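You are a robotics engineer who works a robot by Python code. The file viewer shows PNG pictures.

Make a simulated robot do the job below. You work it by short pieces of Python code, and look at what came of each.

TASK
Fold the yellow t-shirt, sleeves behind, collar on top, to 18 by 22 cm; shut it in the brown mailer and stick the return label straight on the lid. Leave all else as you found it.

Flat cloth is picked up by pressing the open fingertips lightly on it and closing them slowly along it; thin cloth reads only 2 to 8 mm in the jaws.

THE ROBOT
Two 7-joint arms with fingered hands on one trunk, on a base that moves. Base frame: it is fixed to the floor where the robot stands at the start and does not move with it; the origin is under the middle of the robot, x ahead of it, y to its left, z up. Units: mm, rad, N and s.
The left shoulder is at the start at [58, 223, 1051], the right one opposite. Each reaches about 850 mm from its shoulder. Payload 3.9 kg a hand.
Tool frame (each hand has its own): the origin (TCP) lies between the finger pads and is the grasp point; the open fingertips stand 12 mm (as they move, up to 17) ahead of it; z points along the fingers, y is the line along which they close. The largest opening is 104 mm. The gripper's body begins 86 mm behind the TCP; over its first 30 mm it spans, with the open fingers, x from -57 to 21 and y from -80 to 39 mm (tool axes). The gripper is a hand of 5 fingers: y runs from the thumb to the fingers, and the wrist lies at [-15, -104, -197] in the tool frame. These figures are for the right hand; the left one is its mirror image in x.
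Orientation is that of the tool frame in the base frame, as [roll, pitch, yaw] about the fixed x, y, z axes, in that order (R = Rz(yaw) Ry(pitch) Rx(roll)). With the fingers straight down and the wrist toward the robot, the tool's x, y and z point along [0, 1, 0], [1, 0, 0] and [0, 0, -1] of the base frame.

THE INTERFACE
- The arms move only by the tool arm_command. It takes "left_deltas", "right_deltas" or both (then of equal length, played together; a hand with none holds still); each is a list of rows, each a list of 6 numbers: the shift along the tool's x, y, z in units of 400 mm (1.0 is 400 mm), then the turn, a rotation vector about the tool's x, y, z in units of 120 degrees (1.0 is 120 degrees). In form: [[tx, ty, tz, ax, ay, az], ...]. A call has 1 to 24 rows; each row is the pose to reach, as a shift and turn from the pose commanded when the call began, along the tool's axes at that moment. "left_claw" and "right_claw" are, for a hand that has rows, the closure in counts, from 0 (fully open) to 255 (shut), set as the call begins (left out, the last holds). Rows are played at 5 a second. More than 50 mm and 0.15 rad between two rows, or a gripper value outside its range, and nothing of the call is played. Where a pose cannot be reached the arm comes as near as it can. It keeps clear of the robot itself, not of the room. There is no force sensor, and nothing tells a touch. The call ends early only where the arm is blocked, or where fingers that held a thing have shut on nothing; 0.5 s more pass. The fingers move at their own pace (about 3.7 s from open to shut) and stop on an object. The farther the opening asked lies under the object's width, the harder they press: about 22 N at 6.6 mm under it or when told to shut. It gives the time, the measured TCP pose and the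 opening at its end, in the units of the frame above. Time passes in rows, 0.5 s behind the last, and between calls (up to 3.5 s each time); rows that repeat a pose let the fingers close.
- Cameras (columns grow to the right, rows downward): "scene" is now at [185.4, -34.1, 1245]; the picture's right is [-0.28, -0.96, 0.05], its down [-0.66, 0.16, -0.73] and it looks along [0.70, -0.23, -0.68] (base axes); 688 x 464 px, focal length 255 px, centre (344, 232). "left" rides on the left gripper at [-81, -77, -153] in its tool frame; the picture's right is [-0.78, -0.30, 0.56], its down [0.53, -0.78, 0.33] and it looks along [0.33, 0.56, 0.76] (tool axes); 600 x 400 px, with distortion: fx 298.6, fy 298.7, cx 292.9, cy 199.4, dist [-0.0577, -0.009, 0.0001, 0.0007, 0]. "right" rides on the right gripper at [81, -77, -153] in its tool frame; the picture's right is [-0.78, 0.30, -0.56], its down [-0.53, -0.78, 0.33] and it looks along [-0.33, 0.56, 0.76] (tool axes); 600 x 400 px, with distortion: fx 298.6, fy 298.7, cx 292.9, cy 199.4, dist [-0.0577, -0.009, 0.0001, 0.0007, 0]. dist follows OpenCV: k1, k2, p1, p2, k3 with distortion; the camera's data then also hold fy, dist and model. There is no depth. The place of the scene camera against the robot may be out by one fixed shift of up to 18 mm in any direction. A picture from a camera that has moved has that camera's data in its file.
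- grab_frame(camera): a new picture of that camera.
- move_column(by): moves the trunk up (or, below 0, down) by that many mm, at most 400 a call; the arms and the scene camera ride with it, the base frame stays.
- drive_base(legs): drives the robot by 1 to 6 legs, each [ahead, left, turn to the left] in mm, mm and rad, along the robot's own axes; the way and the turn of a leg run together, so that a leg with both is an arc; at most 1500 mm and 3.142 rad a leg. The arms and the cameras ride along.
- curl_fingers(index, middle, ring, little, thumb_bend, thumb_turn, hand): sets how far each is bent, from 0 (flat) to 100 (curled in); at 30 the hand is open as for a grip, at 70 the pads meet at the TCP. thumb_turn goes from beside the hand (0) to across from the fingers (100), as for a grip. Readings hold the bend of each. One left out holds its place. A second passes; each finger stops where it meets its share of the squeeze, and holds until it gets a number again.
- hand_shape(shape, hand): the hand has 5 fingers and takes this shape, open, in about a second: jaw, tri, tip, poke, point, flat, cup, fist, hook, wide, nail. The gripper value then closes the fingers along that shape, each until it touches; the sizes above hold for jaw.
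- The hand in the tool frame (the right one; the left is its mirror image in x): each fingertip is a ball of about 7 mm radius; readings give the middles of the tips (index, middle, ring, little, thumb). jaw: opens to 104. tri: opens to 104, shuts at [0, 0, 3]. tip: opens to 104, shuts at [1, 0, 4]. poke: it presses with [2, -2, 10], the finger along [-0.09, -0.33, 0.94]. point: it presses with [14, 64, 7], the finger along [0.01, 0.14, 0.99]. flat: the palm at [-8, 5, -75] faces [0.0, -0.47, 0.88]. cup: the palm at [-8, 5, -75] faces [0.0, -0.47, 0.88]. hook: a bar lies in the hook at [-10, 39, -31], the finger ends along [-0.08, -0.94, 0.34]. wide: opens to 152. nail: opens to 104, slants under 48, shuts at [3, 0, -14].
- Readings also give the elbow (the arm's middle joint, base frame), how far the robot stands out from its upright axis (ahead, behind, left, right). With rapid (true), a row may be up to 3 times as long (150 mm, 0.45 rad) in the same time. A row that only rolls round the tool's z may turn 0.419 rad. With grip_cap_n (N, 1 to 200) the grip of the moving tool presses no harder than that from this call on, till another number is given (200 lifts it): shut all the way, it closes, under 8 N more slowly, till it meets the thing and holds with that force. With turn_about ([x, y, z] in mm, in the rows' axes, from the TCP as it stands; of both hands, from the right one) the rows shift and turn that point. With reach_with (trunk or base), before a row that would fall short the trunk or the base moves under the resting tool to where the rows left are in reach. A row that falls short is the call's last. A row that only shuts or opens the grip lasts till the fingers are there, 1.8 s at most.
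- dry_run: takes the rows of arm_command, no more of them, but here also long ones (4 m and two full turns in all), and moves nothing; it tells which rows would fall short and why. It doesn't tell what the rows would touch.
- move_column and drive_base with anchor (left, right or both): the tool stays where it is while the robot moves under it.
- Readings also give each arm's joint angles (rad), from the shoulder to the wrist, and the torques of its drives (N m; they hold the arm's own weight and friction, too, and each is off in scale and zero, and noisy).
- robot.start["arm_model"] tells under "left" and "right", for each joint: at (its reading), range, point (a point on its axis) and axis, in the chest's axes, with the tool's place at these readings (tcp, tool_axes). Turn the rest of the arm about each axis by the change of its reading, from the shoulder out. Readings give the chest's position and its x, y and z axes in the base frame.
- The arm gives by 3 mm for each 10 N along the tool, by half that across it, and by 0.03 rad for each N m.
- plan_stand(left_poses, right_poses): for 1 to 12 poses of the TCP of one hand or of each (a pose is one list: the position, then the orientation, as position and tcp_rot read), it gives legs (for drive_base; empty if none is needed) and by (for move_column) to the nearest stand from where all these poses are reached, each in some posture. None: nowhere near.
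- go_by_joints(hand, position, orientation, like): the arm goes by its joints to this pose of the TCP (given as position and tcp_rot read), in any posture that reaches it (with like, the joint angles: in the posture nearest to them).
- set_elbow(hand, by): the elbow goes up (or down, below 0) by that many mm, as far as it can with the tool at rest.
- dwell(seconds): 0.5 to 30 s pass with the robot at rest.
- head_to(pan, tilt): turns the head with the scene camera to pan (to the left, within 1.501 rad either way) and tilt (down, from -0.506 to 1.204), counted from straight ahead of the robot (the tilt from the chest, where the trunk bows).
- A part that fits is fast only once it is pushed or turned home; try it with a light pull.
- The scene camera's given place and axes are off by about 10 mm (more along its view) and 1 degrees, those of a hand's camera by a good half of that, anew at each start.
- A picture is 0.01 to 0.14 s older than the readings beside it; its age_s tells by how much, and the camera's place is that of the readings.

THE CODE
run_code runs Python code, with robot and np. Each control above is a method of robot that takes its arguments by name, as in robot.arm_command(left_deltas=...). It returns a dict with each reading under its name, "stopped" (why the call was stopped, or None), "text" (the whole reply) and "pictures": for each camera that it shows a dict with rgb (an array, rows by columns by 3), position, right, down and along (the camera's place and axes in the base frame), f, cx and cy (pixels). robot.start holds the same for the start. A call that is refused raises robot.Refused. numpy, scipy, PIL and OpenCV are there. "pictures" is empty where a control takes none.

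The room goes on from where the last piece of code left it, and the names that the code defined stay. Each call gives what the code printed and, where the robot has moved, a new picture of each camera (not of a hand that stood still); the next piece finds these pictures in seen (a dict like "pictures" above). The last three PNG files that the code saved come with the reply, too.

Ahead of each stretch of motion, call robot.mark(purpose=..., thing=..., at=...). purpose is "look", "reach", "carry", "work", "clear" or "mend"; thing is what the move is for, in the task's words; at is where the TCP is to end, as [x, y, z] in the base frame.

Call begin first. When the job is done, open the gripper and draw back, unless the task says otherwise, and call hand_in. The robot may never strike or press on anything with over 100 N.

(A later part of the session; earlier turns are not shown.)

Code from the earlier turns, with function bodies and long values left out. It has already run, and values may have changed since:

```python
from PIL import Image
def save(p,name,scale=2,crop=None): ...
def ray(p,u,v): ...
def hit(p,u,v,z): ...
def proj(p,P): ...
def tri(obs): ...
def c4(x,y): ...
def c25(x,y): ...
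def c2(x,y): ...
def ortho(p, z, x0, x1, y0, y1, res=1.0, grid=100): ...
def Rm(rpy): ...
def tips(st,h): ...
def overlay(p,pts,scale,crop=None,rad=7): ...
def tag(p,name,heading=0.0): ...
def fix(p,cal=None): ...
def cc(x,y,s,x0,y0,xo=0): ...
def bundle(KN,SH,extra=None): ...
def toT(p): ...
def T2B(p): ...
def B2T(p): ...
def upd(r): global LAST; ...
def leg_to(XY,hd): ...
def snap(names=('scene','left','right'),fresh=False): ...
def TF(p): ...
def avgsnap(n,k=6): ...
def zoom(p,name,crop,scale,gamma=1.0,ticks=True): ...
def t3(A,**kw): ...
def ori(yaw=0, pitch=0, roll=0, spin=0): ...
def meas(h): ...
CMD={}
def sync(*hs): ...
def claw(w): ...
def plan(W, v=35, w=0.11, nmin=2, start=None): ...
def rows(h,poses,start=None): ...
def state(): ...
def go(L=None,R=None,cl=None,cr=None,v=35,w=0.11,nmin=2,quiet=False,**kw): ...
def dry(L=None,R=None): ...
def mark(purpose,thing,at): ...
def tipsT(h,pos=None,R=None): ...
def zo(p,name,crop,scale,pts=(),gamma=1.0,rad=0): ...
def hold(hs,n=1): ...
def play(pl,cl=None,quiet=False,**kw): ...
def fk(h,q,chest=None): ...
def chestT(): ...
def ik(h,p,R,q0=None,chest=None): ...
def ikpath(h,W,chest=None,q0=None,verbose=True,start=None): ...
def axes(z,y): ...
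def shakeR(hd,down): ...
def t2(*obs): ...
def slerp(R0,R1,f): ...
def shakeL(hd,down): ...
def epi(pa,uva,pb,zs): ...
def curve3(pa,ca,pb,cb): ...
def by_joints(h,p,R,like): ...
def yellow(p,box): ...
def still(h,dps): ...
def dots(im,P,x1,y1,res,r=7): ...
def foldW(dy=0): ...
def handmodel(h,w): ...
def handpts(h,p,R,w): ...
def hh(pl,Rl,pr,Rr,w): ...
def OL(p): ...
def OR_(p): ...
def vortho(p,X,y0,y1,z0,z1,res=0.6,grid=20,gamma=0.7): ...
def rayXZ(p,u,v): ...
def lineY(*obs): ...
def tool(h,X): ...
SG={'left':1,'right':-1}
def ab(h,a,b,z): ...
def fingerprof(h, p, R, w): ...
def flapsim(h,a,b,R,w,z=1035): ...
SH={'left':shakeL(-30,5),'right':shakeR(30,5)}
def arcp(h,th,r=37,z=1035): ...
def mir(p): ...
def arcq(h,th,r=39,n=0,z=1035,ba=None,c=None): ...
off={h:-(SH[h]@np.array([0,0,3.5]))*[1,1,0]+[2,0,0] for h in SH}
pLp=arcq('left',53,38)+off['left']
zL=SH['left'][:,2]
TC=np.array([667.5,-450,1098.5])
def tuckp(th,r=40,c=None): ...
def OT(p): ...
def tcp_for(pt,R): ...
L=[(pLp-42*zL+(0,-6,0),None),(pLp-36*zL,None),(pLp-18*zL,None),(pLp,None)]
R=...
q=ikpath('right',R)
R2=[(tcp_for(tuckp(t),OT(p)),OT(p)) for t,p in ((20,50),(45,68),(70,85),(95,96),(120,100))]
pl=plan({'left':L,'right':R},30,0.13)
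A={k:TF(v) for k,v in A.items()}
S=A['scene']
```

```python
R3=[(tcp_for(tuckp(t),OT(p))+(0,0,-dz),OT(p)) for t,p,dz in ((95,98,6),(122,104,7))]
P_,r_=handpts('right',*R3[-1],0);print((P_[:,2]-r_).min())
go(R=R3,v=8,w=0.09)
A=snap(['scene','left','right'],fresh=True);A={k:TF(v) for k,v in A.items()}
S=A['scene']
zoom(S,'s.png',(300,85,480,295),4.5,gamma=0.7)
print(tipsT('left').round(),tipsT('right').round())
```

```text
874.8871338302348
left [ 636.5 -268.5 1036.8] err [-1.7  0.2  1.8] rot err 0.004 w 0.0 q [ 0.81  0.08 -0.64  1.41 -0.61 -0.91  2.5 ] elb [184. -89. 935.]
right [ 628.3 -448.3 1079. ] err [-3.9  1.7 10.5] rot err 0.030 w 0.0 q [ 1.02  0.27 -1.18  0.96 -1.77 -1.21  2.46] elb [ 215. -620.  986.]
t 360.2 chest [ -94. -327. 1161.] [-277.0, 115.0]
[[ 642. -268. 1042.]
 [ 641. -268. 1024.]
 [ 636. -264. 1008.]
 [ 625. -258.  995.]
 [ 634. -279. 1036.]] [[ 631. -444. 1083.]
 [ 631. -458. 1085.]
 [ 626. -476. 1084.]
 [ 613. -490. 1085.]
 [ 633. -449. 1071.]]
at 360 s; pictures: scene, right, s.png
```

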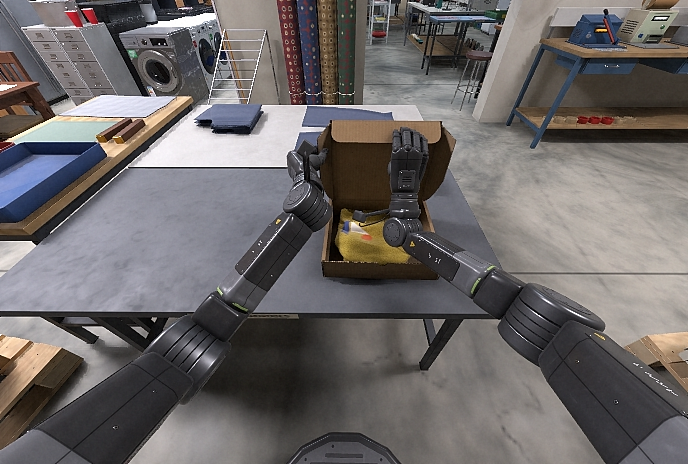

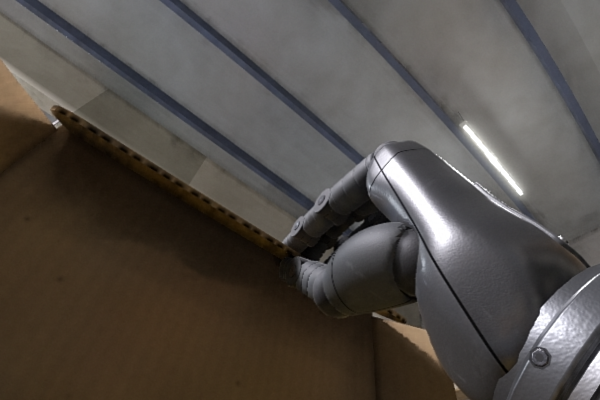

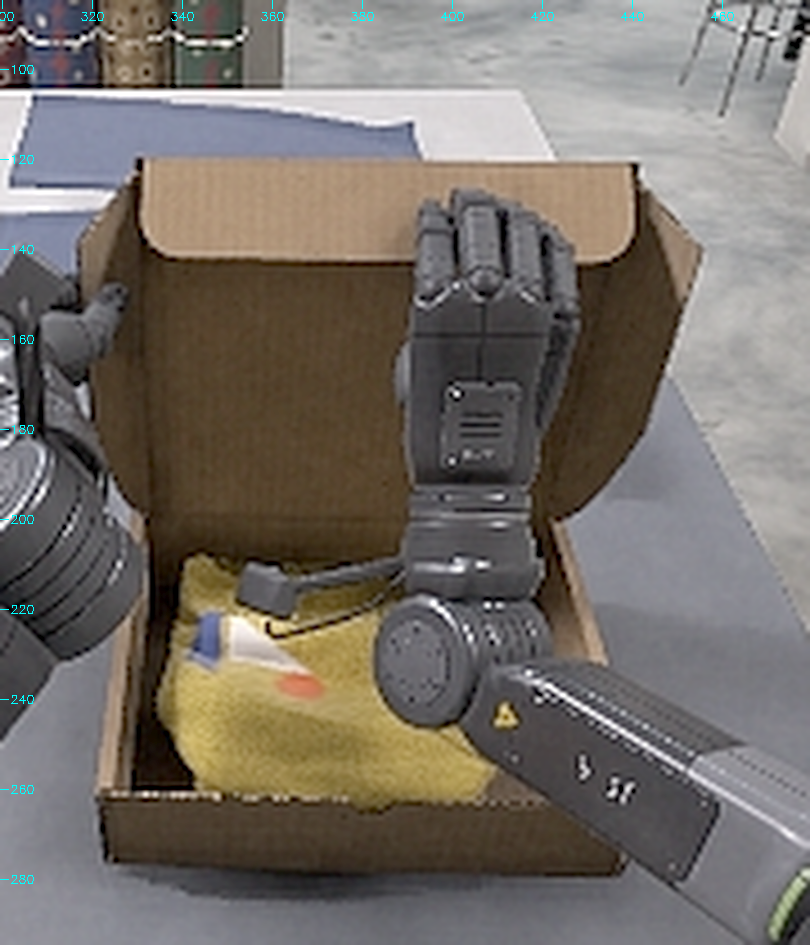

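```python
pRp=arcq('right',65,38)+off['right'];zR=SH['right'][:,2];print(pRp)
Ra=[(tcp_for(tuckp(98),OT(98)),OT(98)),(tcp_for(tuckp(80),OT(90)),OT(90)),((590,-452,1108),OT(82)),((560,-520,1075),slerp(OT(82),SH['right'],0.5)),(pRp-55*zR,SH['right'])]
ikpath('right',Ra+[(pRp,None)])
pl=plan({'right':Ra},[6,5,18,30,30],0.13)
print([hh(*CMD['left'],b[0],b[1],36)[0] for b in pl['right']])
r=dry(R=Ra+[(pRp,None)])
```

```text
[ 628.16 -576.96 1035.  ]
right [ 626. -450. 1091.] err 0.0 q [ 1.01  0.35 -1.14  1.17 -1.59 -1.06  2.27] margin 0.73 j7 elb [ 206. -645.  988.] wr [ 484. -461.  999.]
right [ 627. -450. 1104.] err 0.0 q [ 0.99  0.39 -1.05  1.34 -1.39 -0.92  2.04] margin 0.79 j2 elb [ 200. -658.  987.] wr [ 473. -461. 1033.]
right [ 590. -452. 1108.] err 0.0 q [ 0.95  0.49 -1.02  1.62 -1.07 -0.92  1.71] margin 0.89 j2 elb [ 183. -688.  985.] wr [ 428. -463. 1059.]
right [ 560. -520. 1075.] err 0.0 q [ 0.62  0.45 -0.57  1.83 -0.76 -0.87  1.96] margin 0.68 j4 elb [ 119. -683.  918.] wr [ 392. -523. 1050.]
right [ 581. -604. 1040.] err 0.0 q [ 0.51  0.34 -0.11  1.75 -0.07 -0.72  1.93] margin 0.74 j2 elb [  98. -656.  891.] wr [ 412. -620. 1038.]
right [ 628. -577. 1035.] err 0.0 q [ 0.62  0.21 -0.12  1.55 -0.15 -0.64  1.89] margin 0.61 j2 elb [ 135. -615.  902.] wr [ 459. -592. 1033.]
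[79, 72, 65, 59, 52, 45, 40, 32, 28, 31, 42, 58, 78, 100, 123, 146, 171, 196, 223, 244, 262, 268]
every row is in reach
right fingertips at the last pose, as now bent (base frame): [[794.0, -323.0, 1040.0], [794.0, -324.0, 1025.0], [789.0, -328.0, 1009.0], [785.0, -341.0, 995.0], [782.0, -316.0, 1035.0]]
at 360 s; pictures: scene
```

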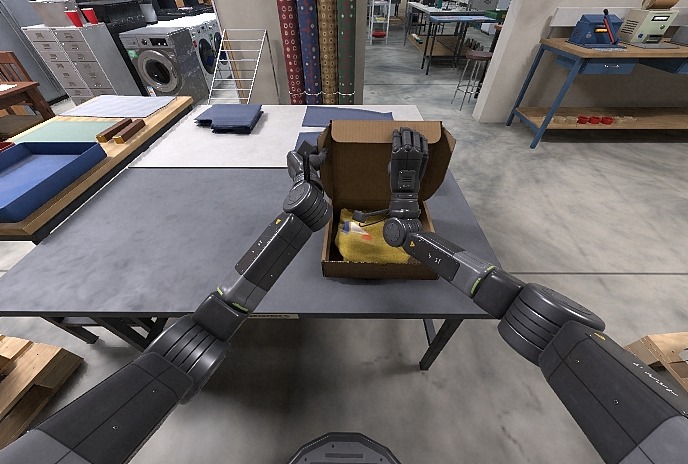

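```python
mark('reach','brown mailer',pRp)
go(R=Ra[:1],v=8,quiet=True)
go(R=Ra[1:],cr=claw(36),v=[3.5,14,30,30],w=0.13)
A=snap(['scene','left','right'],fresh=True);A={k:TF(v) for k,v in A.items()}
S=A['scene']=TF(avgsnap('scene',3))
zoom(S,'s.png',(300,85,480,295),4.5,gamma=0.7)
```

```text
left [ 636.7 -268.8 1036.7] err [-1.5 -0.1  1.7] rot err 0.007 w 0.0 q [ 0.81  0.08 -0.64  1.41 -0.61 -0.92  2.5 ] elb [184. -88. 935.]
right [ 579.8 -603.6 1040.3] err [-0.9  0.8  0.5] rot err 0.004 w 36.6 q [ 0.59  0.63 -0.43  1.77 -0.18 -0.77  2.41] elb [ 100. -736.  939.]
t 366.7 chest [ -93. -328. 1162.] [-277.0, 115.0]
at 367 s; pictures: scene, right, s.png
```

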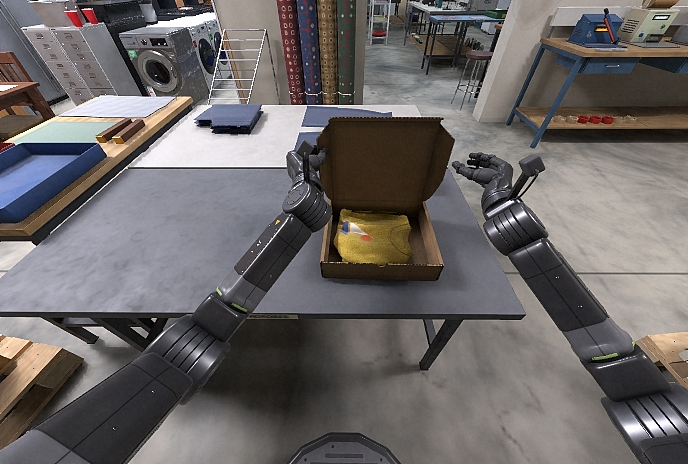

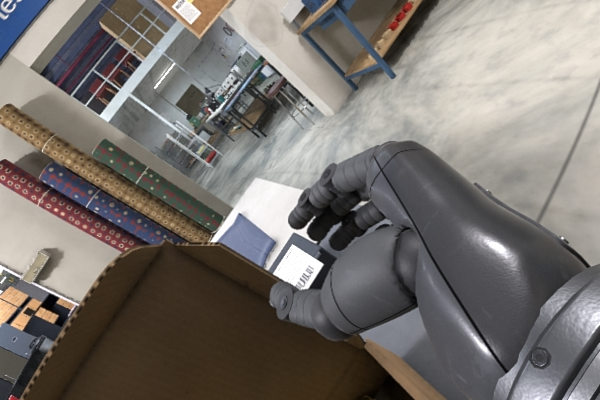

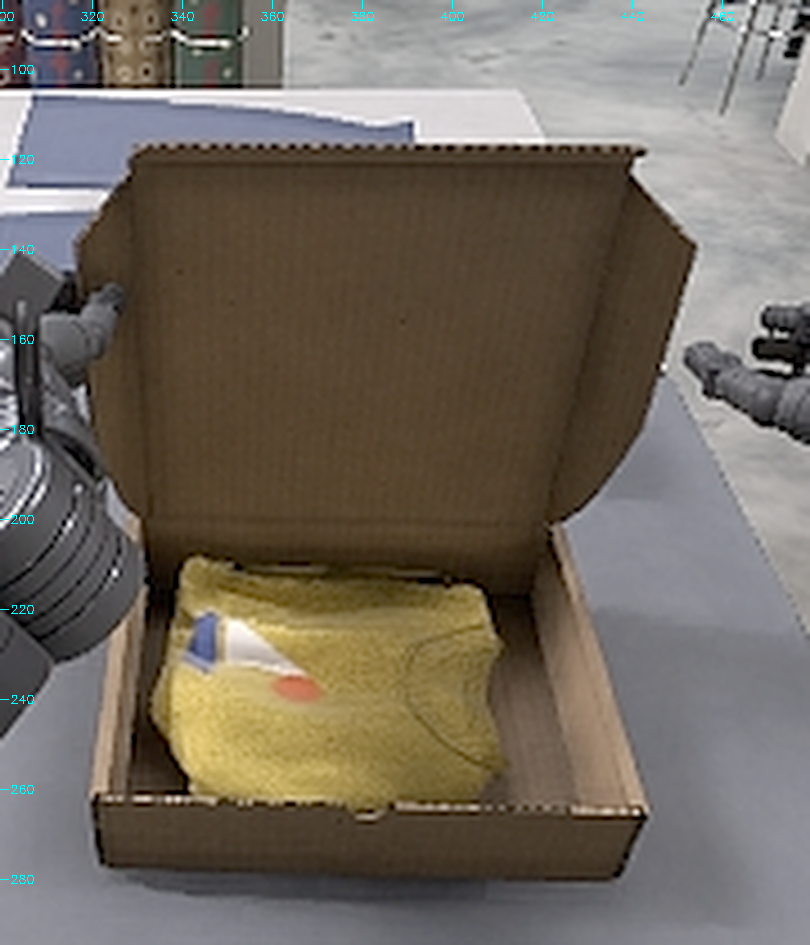

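```python
print([hit(S,u,v,z).round() for u,v,z in [(320,261.5,862),(443.5,265.5,862),(321.5,277,800),(437,280,800)]])
print('crease',hit(S,329,120.5,1099).round(),hit(S,439.5,121,1099).round(),'flap',hit(S,316.5,138,1074).round(),hit(S,454,139,1074).round(),hit(A['right'],216,244,1074).round())
print('hinge',hit(S,332,200,862).round(),hit(S,421,201.5,862).round())
print('back floor',hit(S,334,216.5,803).round(),hit(S,417,217.5,803).round())
zoom(A['right'],'r.png',(220,200,400,380),5,gamma=0.8)
PRN=[A['right']]
```

```text
[array([ 428., -272.,  862.]), array([ 418., -563.,  862.]), array([ 427., -272.,  800.]), array([ 420., -564.,  800.])]
crease [ 667. -293. 1099.] [ 664. -555. 1099.] flap [ 627. -264. 1074.] [ 623. -585. 1074.] [ 624. -577. 1074.]
hinge [ 665. -292.  862.] [ 659. -560.  862.]
back floor [ 656. -296.  803.] [ 652. -559.  803.]
at 367 s; pictures: r.png
```

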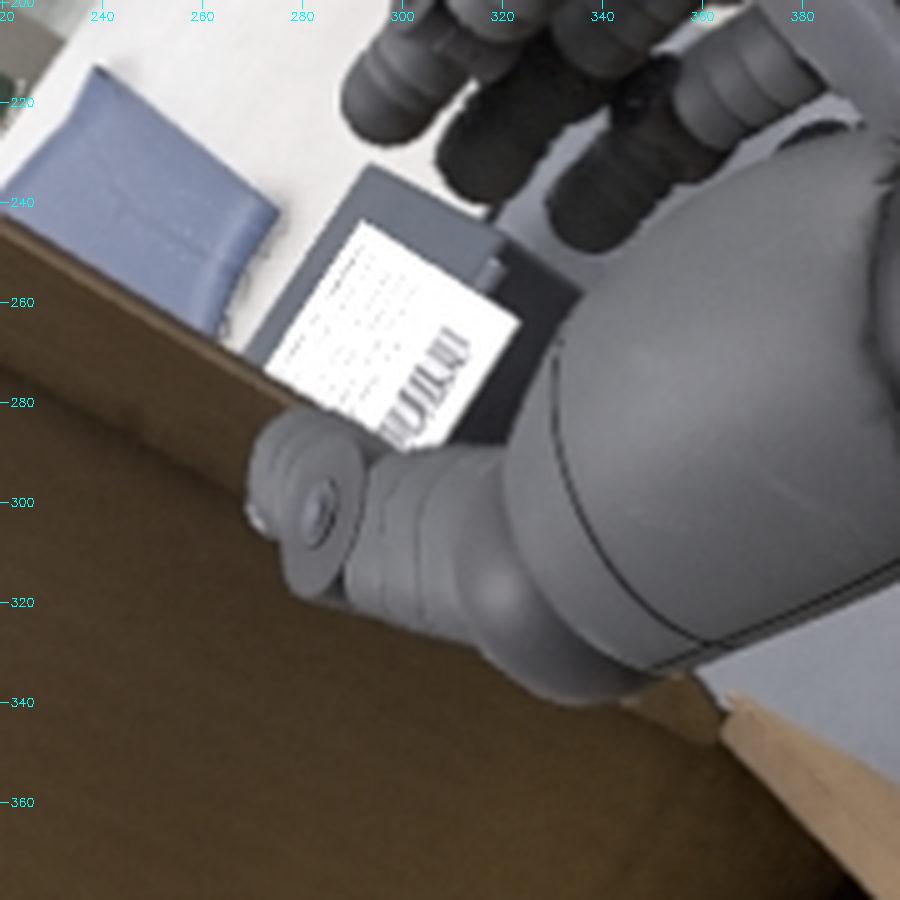

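```python
pRp=np.array([629.,-577.,1035.])
go(R=[(pRp-25*zR,None),(pRp,None)],v=[18,10],quiet=True)
play(hold(['right'],2),{'right':255})
XH=640.;YB=-390.;HZ=862.
SH2={'left':shakeL(-20,8),'right':shakeR(20,8)}
def pinchp(h,phi,sq=7.,s=173.,d=38.,R=None,pre=0.):
    f=np.radians(phi);R=SH2[h] if R is None else R
    p=np.array([XH-(s-pre)*np.sin(f)-d*np.cos(f),YB+SG[h]*(133.5-sq),HZ+(s-pre)*np.cos(f)-d*np.sin(f)])
    return p-R@np.array([0,0,3.5])+np.array([2,0,-1])
mark('work','brown mailer',pinchp('left',55))
L=[(pinchp('left',0),SH2['left'])];R=[(pinchp('right',0),SH2['right'])]
print(L[0][0],R[0][0],hh(*L[0],*R[0],0))
go(L=L,R=R,v=7,w=0.05)
A=snap(['scene','left','right'],fresh=True);A={k:TF(v) for k,v in A.items()}
S=A['scene']
zoom(S,'s.png',(280,90,460,305),4.5,gamma=0.7)
print(tipsT('left').round(),tipsT('right').round())
```

```text
left [ 637.  -268.8 1036.8] err [-1.2 -0.1  1.8] rot err 0.007 w 0.0 q [ 0.81  0.08 -0.64  1.42 -0.61 -0.92  2.49] elb [185. -88. 934.]
right [ 628.1 -575.5 1035.7] err [-0.9  1.5  0.7] rot err 0.006 w 0.0 q [ 0.72  0.5  -0.49  1.57 -0.25 -0.72  2.4 ] elb [ 140. -699.  942.]
t 370.5 chest [ -92. -328. 1161.] [-277.0, 115.0]
[ 600.74 -262.31 1034.49] [ 600.74 -517.69 1034.49] (105, np.int64(50), np.int64(50))
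left [ 598.9 -254.9 1036.3] err [-1.9  7.4  1.8] rot err 0.020 w 0.0 q [ 0.74  0.02 -0.63  1.53 -0.75 -1.19  2.46] elb [ 169. -110.  919.]
right [ 599.4 -523.3 1036. ] err [-1.4 -5.6  1.5] rot err 0.018 w 0.0 q [ 0.7   0.3  -0.53  1.68 -0.51 -1.09  2.41] elb [ 148. -639.  919.]
t 373.2 chest [ -92. -327. 1162.] [-277.0, 115.0]
[[ 606. -252. 1042.]
 [ 603. -251. 1025.]
 [ 596. -252. 1008.]
 [ 583. -249.  997.]
 [ 599. -264. 1037.]] [[ 605. -525. 1042.]
 [ 604. -527. 1026.]
 [ 596. -528. 1009.]
 [ 582. -531.  996.]
 [ 599. -514. 1037.]]
at 373 s; pictures: scene, right, left, s.png
```

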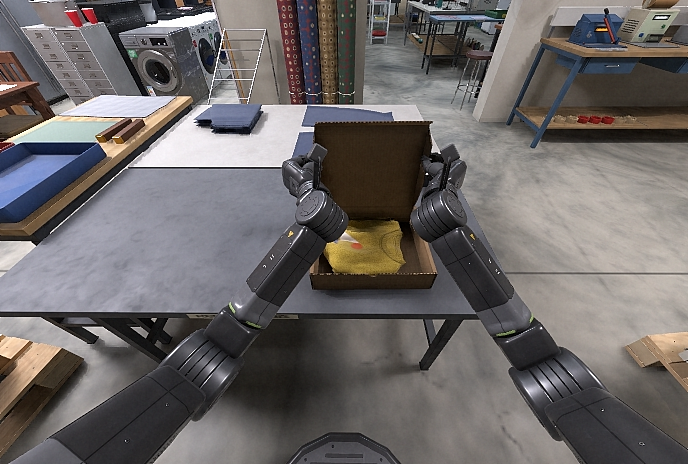

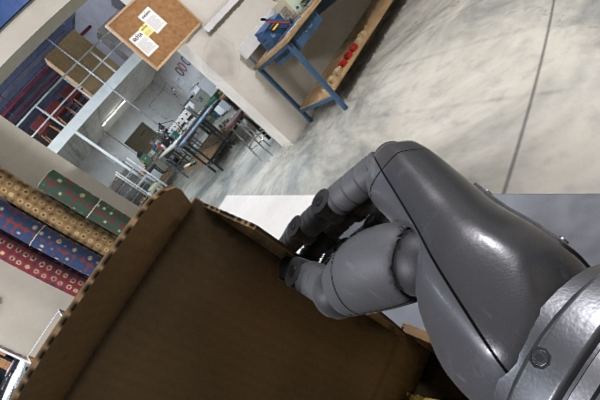

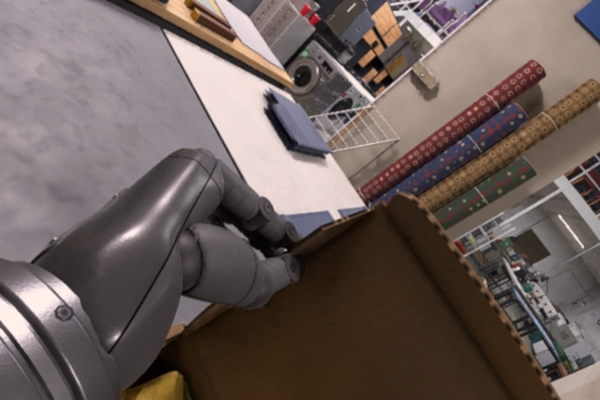

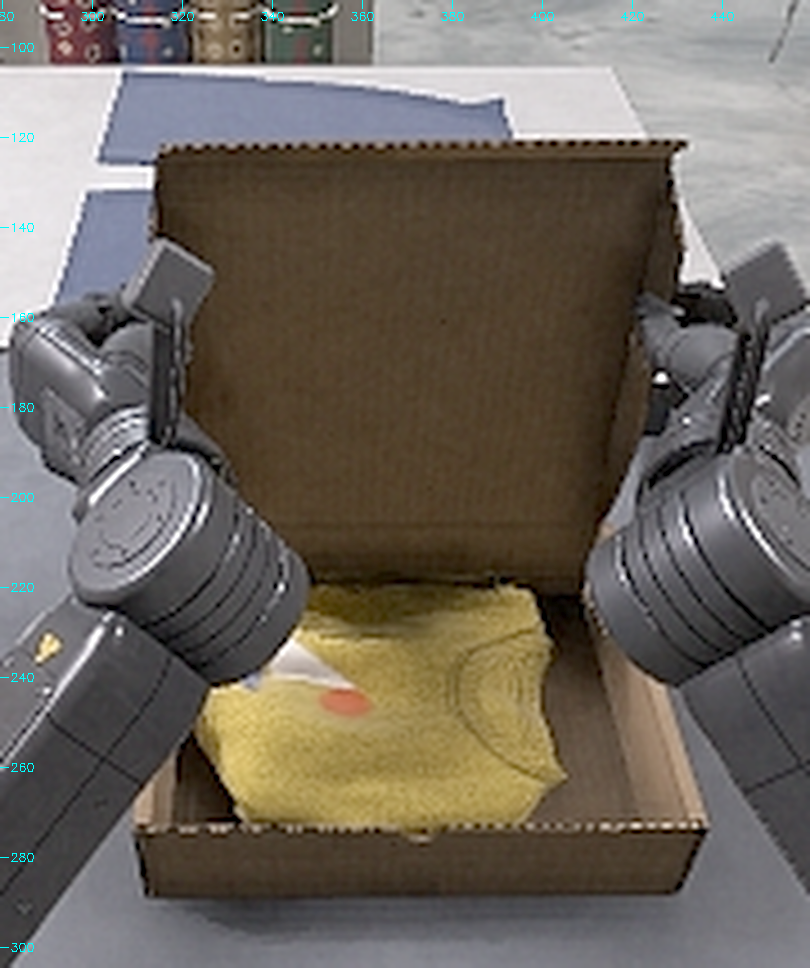

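```python
A['scene']=S=TF(avgsnap('scene',3))
print([hit(S,u,v,z).round() for u,v,z in [(309.5,273.3,862),(436.5,273,862),(311.5,288.5,800),(430.5,288,800)]])
print('crease',hit(S,315,126.5,1099).round(),hit(S,429,125.5,1099).round(),hit(A['left'],386,203,1099).round(),hit(A['right'],193,199,1099).round())
Image.fromarray(np.hstack([zoom(A['left'],None,(270,185,410,275),4.3,gamma=0.6),zoom(A['right'],None,(170,180,310,270),4.3,gamma=0.6)])).save('h.png')
Image.fromarray(np.hstack([zoom(A['left'],None,(140,280,260,370),5,gamma=0.6),zoom(A['right'],None,(345,290,465,380),5,gamma=0.6)])).save('g.png')
print(A['left']['position'],A['right']['position'])
```

```text
[array([ 394., -251.,  862.]), array([ 396., -541.,  862.]), array([ 393., -250.,  800.]), array([ 396., -542.,  800.])]
crease [ 632. -262. 1099.] [ 638. -523. 1099.] [ 645. -259. 1099.] [ 643. -521. 1099.]
[ 432.72 -286.36 1145.29] [ 441.68 -496.31 1138.06]
at 373 s; pictures: h.png, g.png
```

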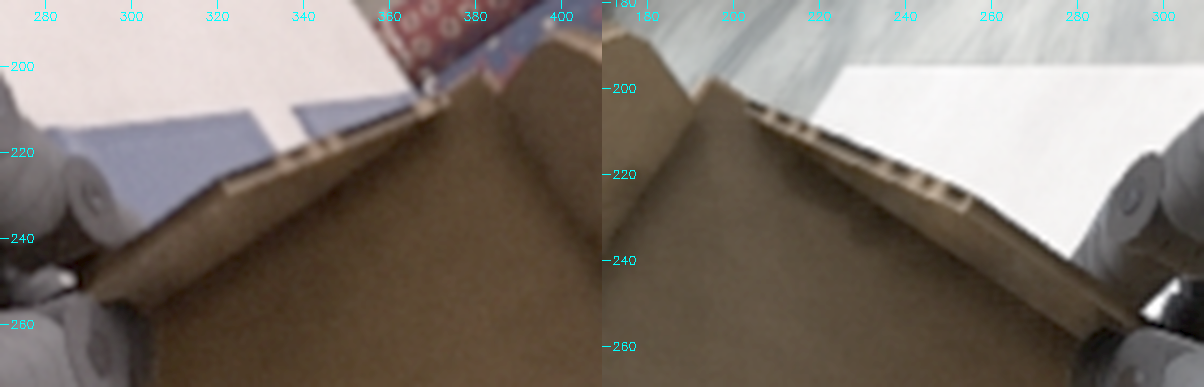

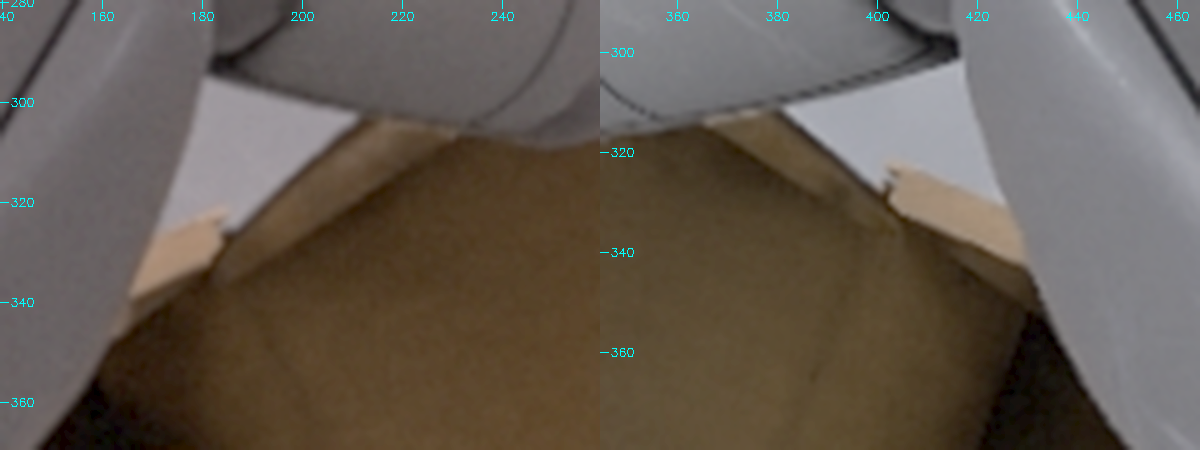

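```python
def hitX(p,u,v,X):
    o,d=rayXZ(p,u,v);return (o+d*(X-o[0])/d[0]).round(1)
print(hitX(A['left'],321.5,227.5,584),hitX(A['left'],382,202,636),hitX(A['left'],183,335,635))
print(hitX(A['right'],255,226.5,586),hitX(A['right'],195,198.5,638),hitX(A['right'],404,336,637))
```

```text
[ 584.  -257.7 1074.8] [ 636.  -258.1 1099.2] [ 635.  -255.1  846.9]
[ 586.  -520.7 1075.5] [ 638.  -521.6 1099.2] [ 637.  -525.5  846.8]
at 373 s; pictures: none, as the robot has not moved
```

```python
XH=637.5;YB=-390.
def lidpts(phi,tt=60):
    f=np.radians(phi);C=np.array([XH-237*np.sin(f),HZ+237*np.cos(f)]);g=np.radians(phi+tt);return C,C+57*np.array([-np.sin(g),np.cos(g)])
def clr(h,p,R,w,phi,tt=60):
    P1,r1=handpts(h,p,R,w);P2,r2,_=fingerprof(h,p,R,w);P_=np.vstack([P1[40:],P2]);r_=np.concatenate([r1[40:],r2])
    C,Tp=lidpts(phi,tt)
    def dpanel(a,b,hw):
        e=b-a;t=np.clip((P_[:,[0,2]]-a)@e/(e@e),0,1);d2=np.linalg.norm(P_[:,[0,2]]-a-np.outer(t,e),axis=1);dy=np.maximum(0,np.abs(P_[:,1]-YB)-hw)
        return (np.hypot(d2,dy)-r_-1.5).min().round()
    dx=np.maximum(0,np.maximum(XH-242-P_[:,0],P_[:,0]-XH));dy=np.maximum(0,np.abs(P_[:,1]-YB)-145);dz=np.maximum(0,P_[:,2]-HZ)
    return 'lid',dpanel(np.array([XH,HZ]),C,132),'tuck',dpanel(C,Tp,126),'box',(np.sqrt(dx**2+dy**2+dz**2)-r_).min().round(),'table',(P_[:,2]-r_).min().round()-800
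def SHd(h,dn): return shakeL(-20,dn) if h=='left' else shakeR(20,dn)
Wt={h:[(pinchp(h,phi,7.5,174,35.5,SHd(h,dn),pre),SHd(h,dn)) for phi,dn,pre in ((10,5,3),(20,3,3),(32,2,3),(44,2,3),(55,3,2))] for h in SH}
for (p,R_),phi in zip(Wt['left'],(10,20,32,44,55)): print(phi,p.round(),clr('left',p,R_,0,phi))
ikpath('left',Wt['left']);ikpath('right',Wt['right'])
r=dry(L=Wt['left'],R=Wt['right'])
```

```text
10 [ 572. -263. 1024.] ('lid', np.float64(21.0), 'tuck', np.float64(60.0), 'box', np.float64(114.0), 'table', np.float64(176.0))
20 [ 544. -263. 1010.] ('lid', np.float64(20.0), 'tuck', np.float64(61.0), 'box', np.float64(99.0), 'table', np.float64(160.0))
32 [ 515. -263.  987.] ('lid', np.float64(20.0), 'tuck', np.float64(55.0), 'box', np.float64(77.0), 'table', np.float64(134.0))
44 [ 492. -263.  959.] ('lid', np.float64(20.0), 'tuck', np.float64(38.0), 'box', np.float64(49.0), 'table', np.float64(106.0))
55 [ 475. -263.  931.] ('lid', np.float64(20.0), 'tuck', np.float64(19.0), 'box', np.float64(20.0), 'table', np.float64(81.0))
left [ 572. -263. 1024.] err 0.0 q [ 0.61 -0.03 -0.58  1.61 -0.87 -1.11  2.46] margin 0.37 j2 elb [ 136. -125.  893.] wr [ 402. -277. 1022.]
left [ 544. -263. 1010.] err 0.0 q [ 0.51 -0.04 -0.58  1.69 -0.96 -1.08  2.49] margin 0.36 j2 elb [ 105. -128.  874.] wr [ 375. -277. 1003.]
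left [ 515. -263.  987.] err 0.0 q [ 0.39 -0.05 -0.58  1.75 -1.05 -1.04  2.53] margin 0.36 j2 elb [  70. -129.  857.] wr [ 347. -277.  978.]
left [ 492. -263.  959.] err 0.0 q [ 0.28 -0.05 -0.57  1.77 -1.14 -0.99  2.59] margin 0.35 j2 elb [  37. -132.  846.] wr [ 323. -277.  950.]
left [ 475. -263.  931.] err 0.0 q [ 0.2  -0.06 -0.57  1.77 -1.21 -0.95  2.63] margin 0.34 j2 elb [  11. -134.  840.] wr [ 306. -277.  924.]
right [ 572. -517. 1024.] err 0.0 q [ 0.5   0.1  -0.3   1.77 -0.64 -0.91  2.23] margin 0.51 j2 elb [ 104. -578.  875.] wr [ 402. -503. 1022.]
right [ 544. -517. 1010.] err 0.0 q [ 0.38  0.06 -0.25  1.84 -0.71 -0.84  2.23] margin 0.46 j2 elb [  70. -563.  857.] wr [ 375. -503. 1003.]
right [ 515. -517.  987.] err 0.0 q [ 0.26  0.03 -0.23  1.91 -0.78 -0.77  2.27] margin 0.43 j2 elb [  32. -556.  844.] wr [ 347. -503.  978.]
right [ 492. -517.  959.] err 0.0 q [ 0.15  0.01 -0.21  1.93 -0.85 -0.7   2.32] margin 0.41 j2 elb [  -3. -548.  836.] wr [ 323. -503.  950.]
right [ 475. -517.  931.] err 0.0 q [ 0.07 -0.01 -0.2   1.93 -0.92 -0.64  2.36] margin 0.39 j2 elb [ -30. -542.  833.] wr [ 306. -503.  924.]
every row is in reach
left fingertips at the last pose, as now bent (base frame): [[541.0, -78.0, 939.0], [539.0, -78.0, 921.0], [534.0, -81.0, 904.0], [521.0, -83.0, 891.0], [538.0, -91.0, 933.0]]
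right fingertips at the last pose, as now bent (base frame): [[629.0, -321.0, 938.0], [629.0, -322.0, 921.0], [624.0, -324.0, 904.0], [613.0, -332.0, 890.0], [619.0, -312.0, 932.0]]
at 373 s; pictures: scene
```

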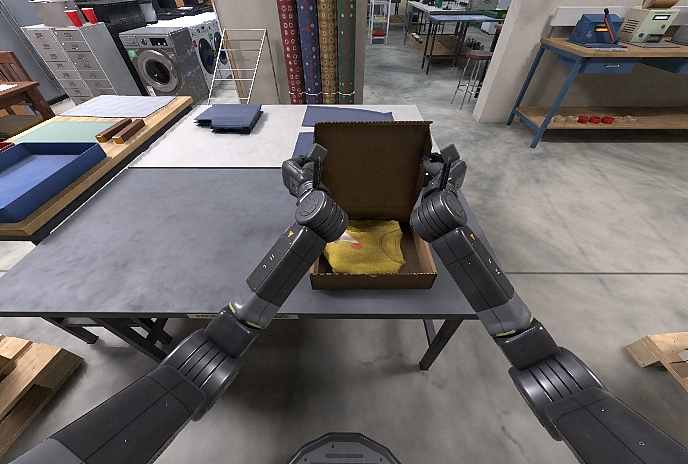

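```python
go(L=Wt['left'][:3],R=Wt['right'][:3],v=11,w=0.05)
A=snap(['scene','left','right'],fresh=True);A={k:TF(v) for k,v in A.items()}
S=A['scene']
zoom(S,'s.png',(280,110,460,320),4.5,gamma=0.7)
print(tipsT('left').round(),tipsT('right').round())
```

```text
left [ 511.9 -258.4  993.2] err [-3.6  4.4  5.9] rot err 0.023 w 0.0 q [ 0.48  0.09 -0.73  1.76 -0.98 -1.2   2.65] elb [ 98. -87. 870.]
right [ 511.8 -522.4  992.9] err [-3.7 -5.2  5.6] rot err 0.032 w 0.0 q [ 0.39  0.36 -0.55  1.91 -0.78 -1.06  2.64] elb [  65. -656.  875.]
t 375.8 chest [ -95. -328. 1162.] [-277.0, 115.0]
[[ 519. -254.  999.]
 [ 519. -254.  980.]
 [ 513. -255.  966.]
 [ 501. -254.  952.]
 [ 511. -267.  993.]] [[ 518. -525. 1000.]
 [ 517. -527.  982.]
 [ 512. -526.  966.]
 [ 499. -529.  951.]
 [ 510. -513.  992.]]
at 376 s; pictures: scene, right, left, s.png
```

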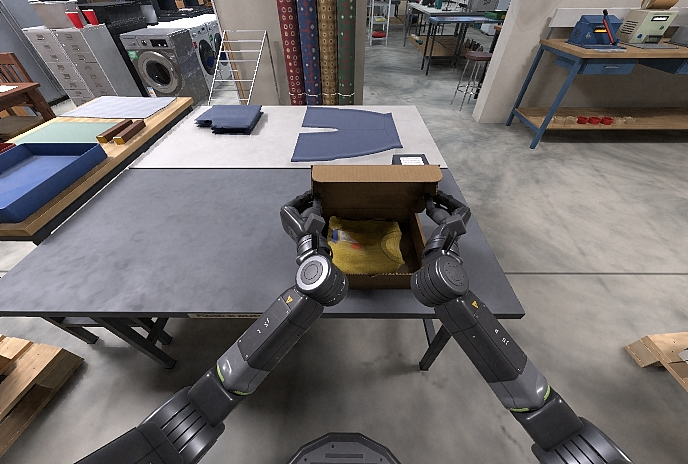

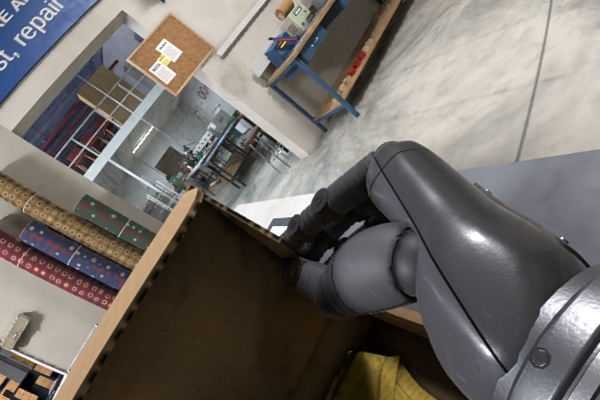

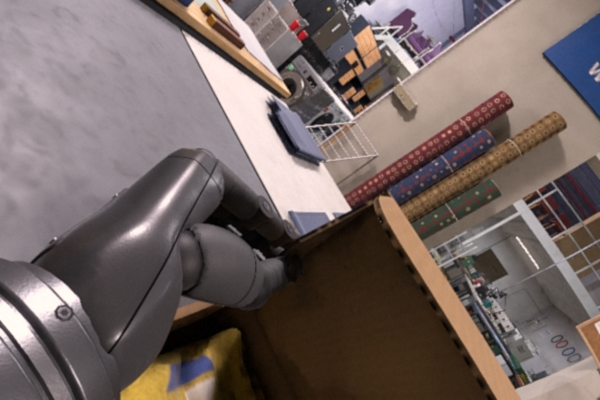

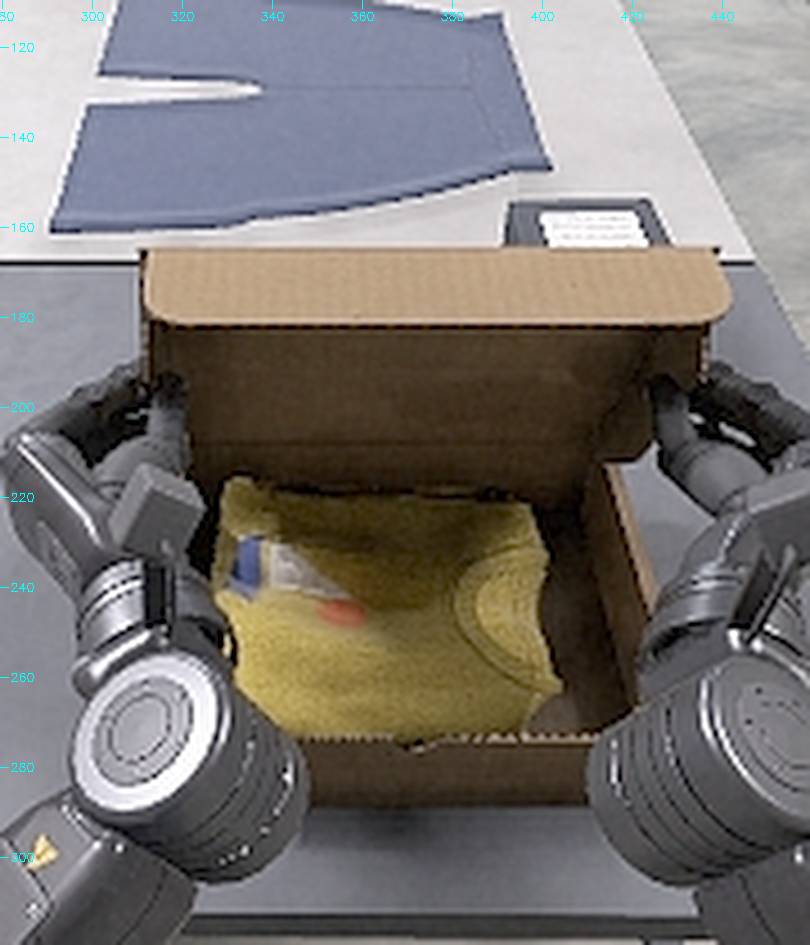

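```python
Wt={h:[(pinchp(h,phi,7.,174,35.5,SHd(h,dn),pre),SHd(h,dn)) for phi,dn,pre in ((44,2,1),(56,3,0))] for h in SH}
go(L=Wt['left'],R=Wt['right'],v=10,w=0.05)
A=snap(['scene','left','right'],fresh=True);A={k:TF(v) for k,v in A.items()}
S=A['scene']
zoom(S,'s.png',(280,130,470,320),4.5,gamma=0.7)
print(tipsT('left').round(),tipsT('right').round())
```

```text
left [ 468.9 -257.2  935.3] err [-3.2  5.1  6.2] rot err 0.034 w 0.0 q [ 0.35  0.14 -0.8   1.78 -1.1  -1.22  2.79] elb [ 55. -71. 852.]
right [ 468.9 -521.9  933.4] err [-3.2 -4.2  4.3] rot err 0.028 w 0.0 q [ 0.22  0.39 -0.57  1.94 -0.93 -1.02  2.78] elb [  13. -664.  860.]
t 378.1 chest [ -95. -327. 1162.] [-277.0, 115.0]
[[ 475. -254.  942.]
 [ 476. -252.  921.]
 [ 466. -256.  908.]
 [ 457. -253.  894.]
 [ 468. -265.  933.]] [[ 477. -528.  942.]
 [ 475. -527.  924.]
 [ 467. -523.  906.]
 [ 456. -529.  891.]
 [ 468. -514.  934.]]
at 378 s; pictures: scene, right, left, s.png
```

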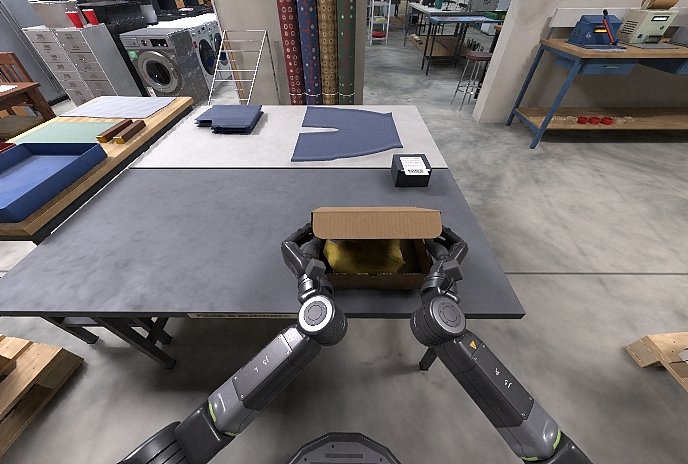

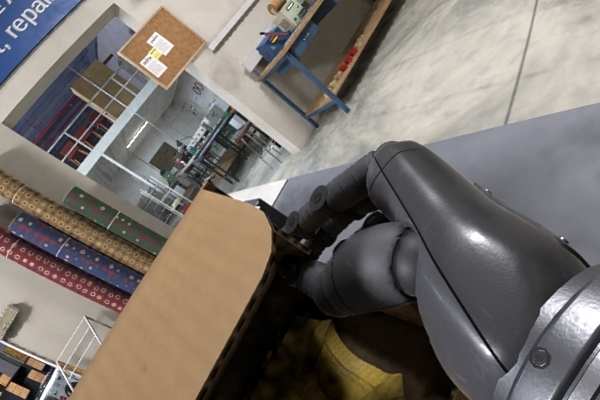

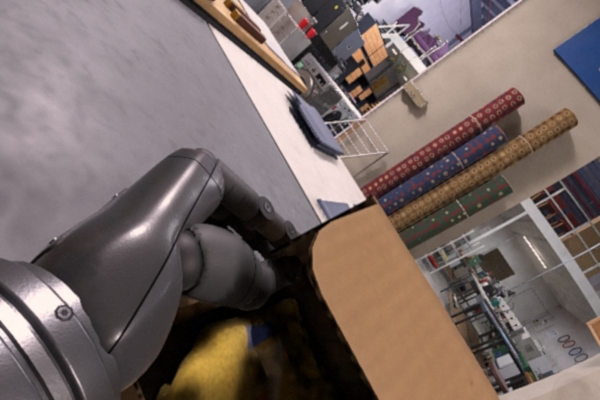

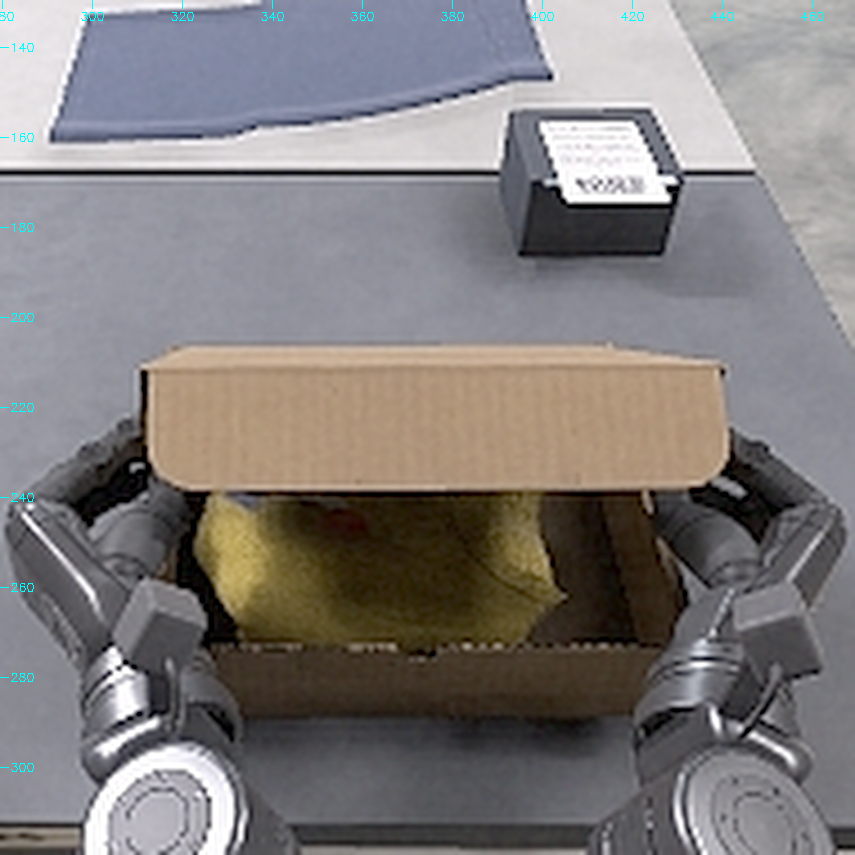

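```python
PRN.append(TF(avgsnap('scene',6)));S=PRN[-1]
print('crease',[hit(S,311,211.5,z).round() for z in (990,998,1006)],[hit(S,440.5,211.5,z).round() for z in (990,998,1006)])
print('tip',[hit(S,376,238.5,z).round() for z in (965,972,980)],'hinge',hit(S,320,206.5,864).round(),hit(S,415,206,864).round(),'front',hit(S,373.5,273.2,862).round())
print('tri crease',t3(A,left=(375,196),scene=(311,211.5)),t3(A,right=(208,180),scene=(440.5,211.5)))
YB=-391.;XH=637.
RT_=ori(15,22,0)
def thumbTCP(pt,R,w): return np.array(pt,float)-R@np.array([0,-8-w/2,2.5])+np.array([2,0,-1])
def flap_pt(phi,tt,r=38,n=8.5,Y=-370):
    C,Tp=lidpts(phi,tt);e=(Tp-C)/57;nn=np.array([e[1],-e[0]]);nn=nn if nn[1]-nn[0]>0 else -nn;q=C+r*e+n*nn;return np.array([q[0],Y,q[1]])
pT=thumbTCP(flap_pt(55,60),RT_,70);print(pT)
p0,R0=CMD['right']
Rb=[((424,-524,935),None),((412,-585,945),slerp(R0,RT_,0.15)),((415,-575,1020),slerp(R0,RT_,0.55)),((435,-450,1055),slerp(R0,RT_,0.9)),(pT+(0,0,28),RT_),(pT,RT_)]
q=ikpath('right',Rb)
pl=plan({'right':Rb},[16,25,30,35,30,10],0.13)
for i,(p,R_) in enumerate(pl['right']): print(p.round(),[float(x) for x in clr('right',p,R_,30 if i<9 else 70,55)[1::2]],hh(*CMD['left'],p,R_,50)[0])
r=dry(R=Rb)
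```

```text
crease [array([ 460., -259.,  990.]), array([ 450., -261.,  998.]), array([ 441., -263., 1006.])] [array([ 461., -534.,  990.]), array([ 452., -530.,  998.]), array([ 442., -525., 1006.])]
tip [array([ 405., -395.,  965.]), array([ 398., -394.,  972.]), array([ 391., -392.,  980.])] hinge [ 631. -257.  864.] [ 635. -538.  864.] front [ 393. -397.  862.]
tri crease (array([ 438.6, -262.5, 1008. ]), [0.4, 0.4]) (array([ 442.8, -525.4, 1005.6]), [0.1, 0.1])
[ 444.43 -359.92 1007.01]
right [ 424. -524.  935.] err 0.0 q [-0.07  0.04 -0.22  2.09 -0.92 -0.67  2.38] margin 0.43 j4 elb [ -77. -558.  833.] wr [ 255. -510.  928.]
right [ 412. -585.  945.] err 0.0 q [-0.12  0.32 -0.07  2.19 -0.48 -0.62  2.03] margin 0.32 j4 elb [ -89. -651.  850.] wr [ 242. -594.  949.]
right [ 415. -575. 1020.] err 0.0 q [ 0.23  0.98 -0.23  2.32  0.21 -0.88  1.54] margin 0.19 j4 elb [  -7. -820.  982.] wr [ 262. -626. 1072.]
right [ 435. -450. 1055.] err 0.0 q [ 1.06  0.75 -0.82  2.2   0.53 -1.36  1.02] margin 0.32 j4 elb [ 161. -762. 1039.] wr [ 310. -503. 1158.]
right [ 444. -360. 1035.] err 0.0 q [ 1.33  0.53 -1.18  2.03  0.53 -1.41  1.09] margin 0.48 j4 elb [ 223. -701. 1086.] wr [ 329. -406. 1150.]
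right [ 444. -360. 1007.] err 0.0 q [ 1.36  0.57 -1.31  2.04  0.49 -1.34  1.18] margin 0.48 j4 elb [ 220. -709. 1093.] wr [ 329. -406. 1122.]
[ 465. -518.  929.] [27.0, 23.0, 21.0, 80.0] 105
[ 445. -519.  931.] [36.0, 26.0, 23.0, 81.0] 108
[ 431. -522.  933.] [43.0, 26.0, 26.0, 84.0] 113
[ 422. -528.  936.] [48.0, 25.0, 32.0, 87.0] 125
[ 415. -558.  939.] [63.0, 29.0, 61.0, 95.0] 169
[ 412. -584.  944.] [72.0, 45.0, 75.0, 103.0] 207
[ 412. -585.  952.] [69.0, 44.0, 82.0, 115.0] 222
[ 412. -584.  965.] [63.0, 41.0, 93.0, 133.0] 223
[ 413. -582.  981.] [57.0, 40.0, 106.0, 154.0] 224
[ 414. -580.  998.] [59.0, 29.0, 111.0, 171.0] 225
[ 414. -577. 1012.] [58.0, 33.0, 124.0, 184.0] 226
[ 415. -573. 1023.] [58.0, 38.0, 133.0, 193.0] 225
[ 418. -557. 1033.] [54.0, 35.0, 141.0, 203.0] 213
[ 423. -530. 1042.] [50.0, 34.0, 150.0, 212.0] 193
[ 428. -498. 1050.] [50.0, 39.0, 158.0, 220.0] 169
[ 433. -465. 1054.] [49.0, 42.0, 163.0, 225.0] 147
[ 437. -435. 1054.] [47.0, 42.0, 164.0, 226.0] 126
[ 441. -396. 1048.] [41.0, 35.0, 159.0, 221.0] 101
[ 444. -366. 1040.] [34.0, 27.0, 152.0, 214.0] 83
[ 444. -360. 1031.] [30.0, 20.0, 144.0, 206.0] 73
[ 444. -360. 1022.] [27.0, 11.0, 134.0, 196.0] 63
[ 444. -360. 1011.] [27.0, 1.0, 123.0, 185.0] 53
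[ 444. -360. 1007.] [28.0, -2.0, 119.0, 181.0] 49
every row is in reach
right fingertips at the last pose, as now bent (base frame): [[542.0, -172.0, 1005.0], [553.0, -187.0, 1005.0], [555.0, -206.0, 1009.0], [562.0, -220.0, 1020.0], [534.0, -187.0, 1003.0]]
at 378 s; pictures: scene
```

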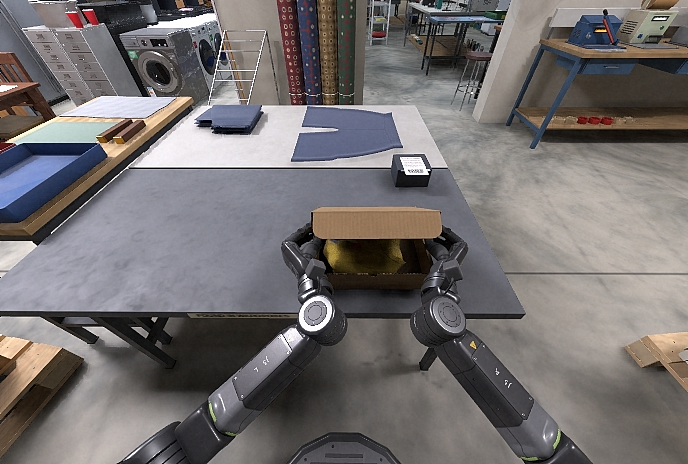

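```python
C=np.array([441,1004.5]);Tp=np.array([390,978.5]);e=(Tp-C)/np.linalg.norm(Tp-C);nn=np.array([e[1],-e[0]]);nn=nn if nn[1]>0 else -nn
q=C+38*e+7.5*nn;pT=thumbTCP((q[0],-370,q[1]),RT_,70);print(q,pT)
mark('reach','brown mailer',pT)
pl={'right':still('right',[(0,-1,1),(0,-2,2),(0,-3,3),(0,-4,3),(-2,-4,3)]),'left':still('left',[(0,1,0),(0,2,0),(0,3,0),(0,4,0),(0,4,0)])}
play(pl,{'right':claw(30)})
go(R=Rb[:2],v=[16,25],quiet=True)
go(R=Rb[2:4]+[(pT+(0,0,22),RT_)],cr=claw(70),v=[30,35,25],w=0.13)
A=snap(['scene','left','right'],fresh=True);A={k:TF(v) for k,v in A.items()}
S=A['scene']
zoom(S,'s.png',(280,130,470,320),4.5,gamma=0.7)
```

```text
[403.74 993.92] [ 443.34 -359.92 1011.35]
left [ 469.4 -257.7  933. ] err [-2.7  0.6  3.9] rot err 0.019 w 0.0 q [ 0.34  0.15 -0.8   1.79 -1.09 -1.21  2.78] elb [ 54. -70. 852.]
right [ 469.4 -521.1  932.8] err [-0.7  0.6  0.7] rot err 0.001 w 31.1 q [ 0.22  0.4  -0.56  1.96 -0.89 -1.01  2.75] elb [  12. -670.  862.]
t 380.6 chest [ -94. -327. 1162.] [-277.0, 115.0]
left [ 469.6 -258.2  931.3] err [-2.5  0.1  2.2] rot err 0.007 w 0.0 q [ 0.34  0.15 -0.8   1.8  -1.07 -1.2   2.77] elb [ 54. -68. 853.]
right [ 442.5 -358.8 1034. ] err [-0.9  1.1  0.7] rot err 0.004 w 69.2 q [ 1.26  0.5  -1.11  2.05  0.49 -1.46  1.04] elb [ 225. -694. 1066.]
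t 387.9 chest [ -94. -327. 1162.] [-277.0, 115.0]
at 388 s; pictures: scene, right, left, s.png
```

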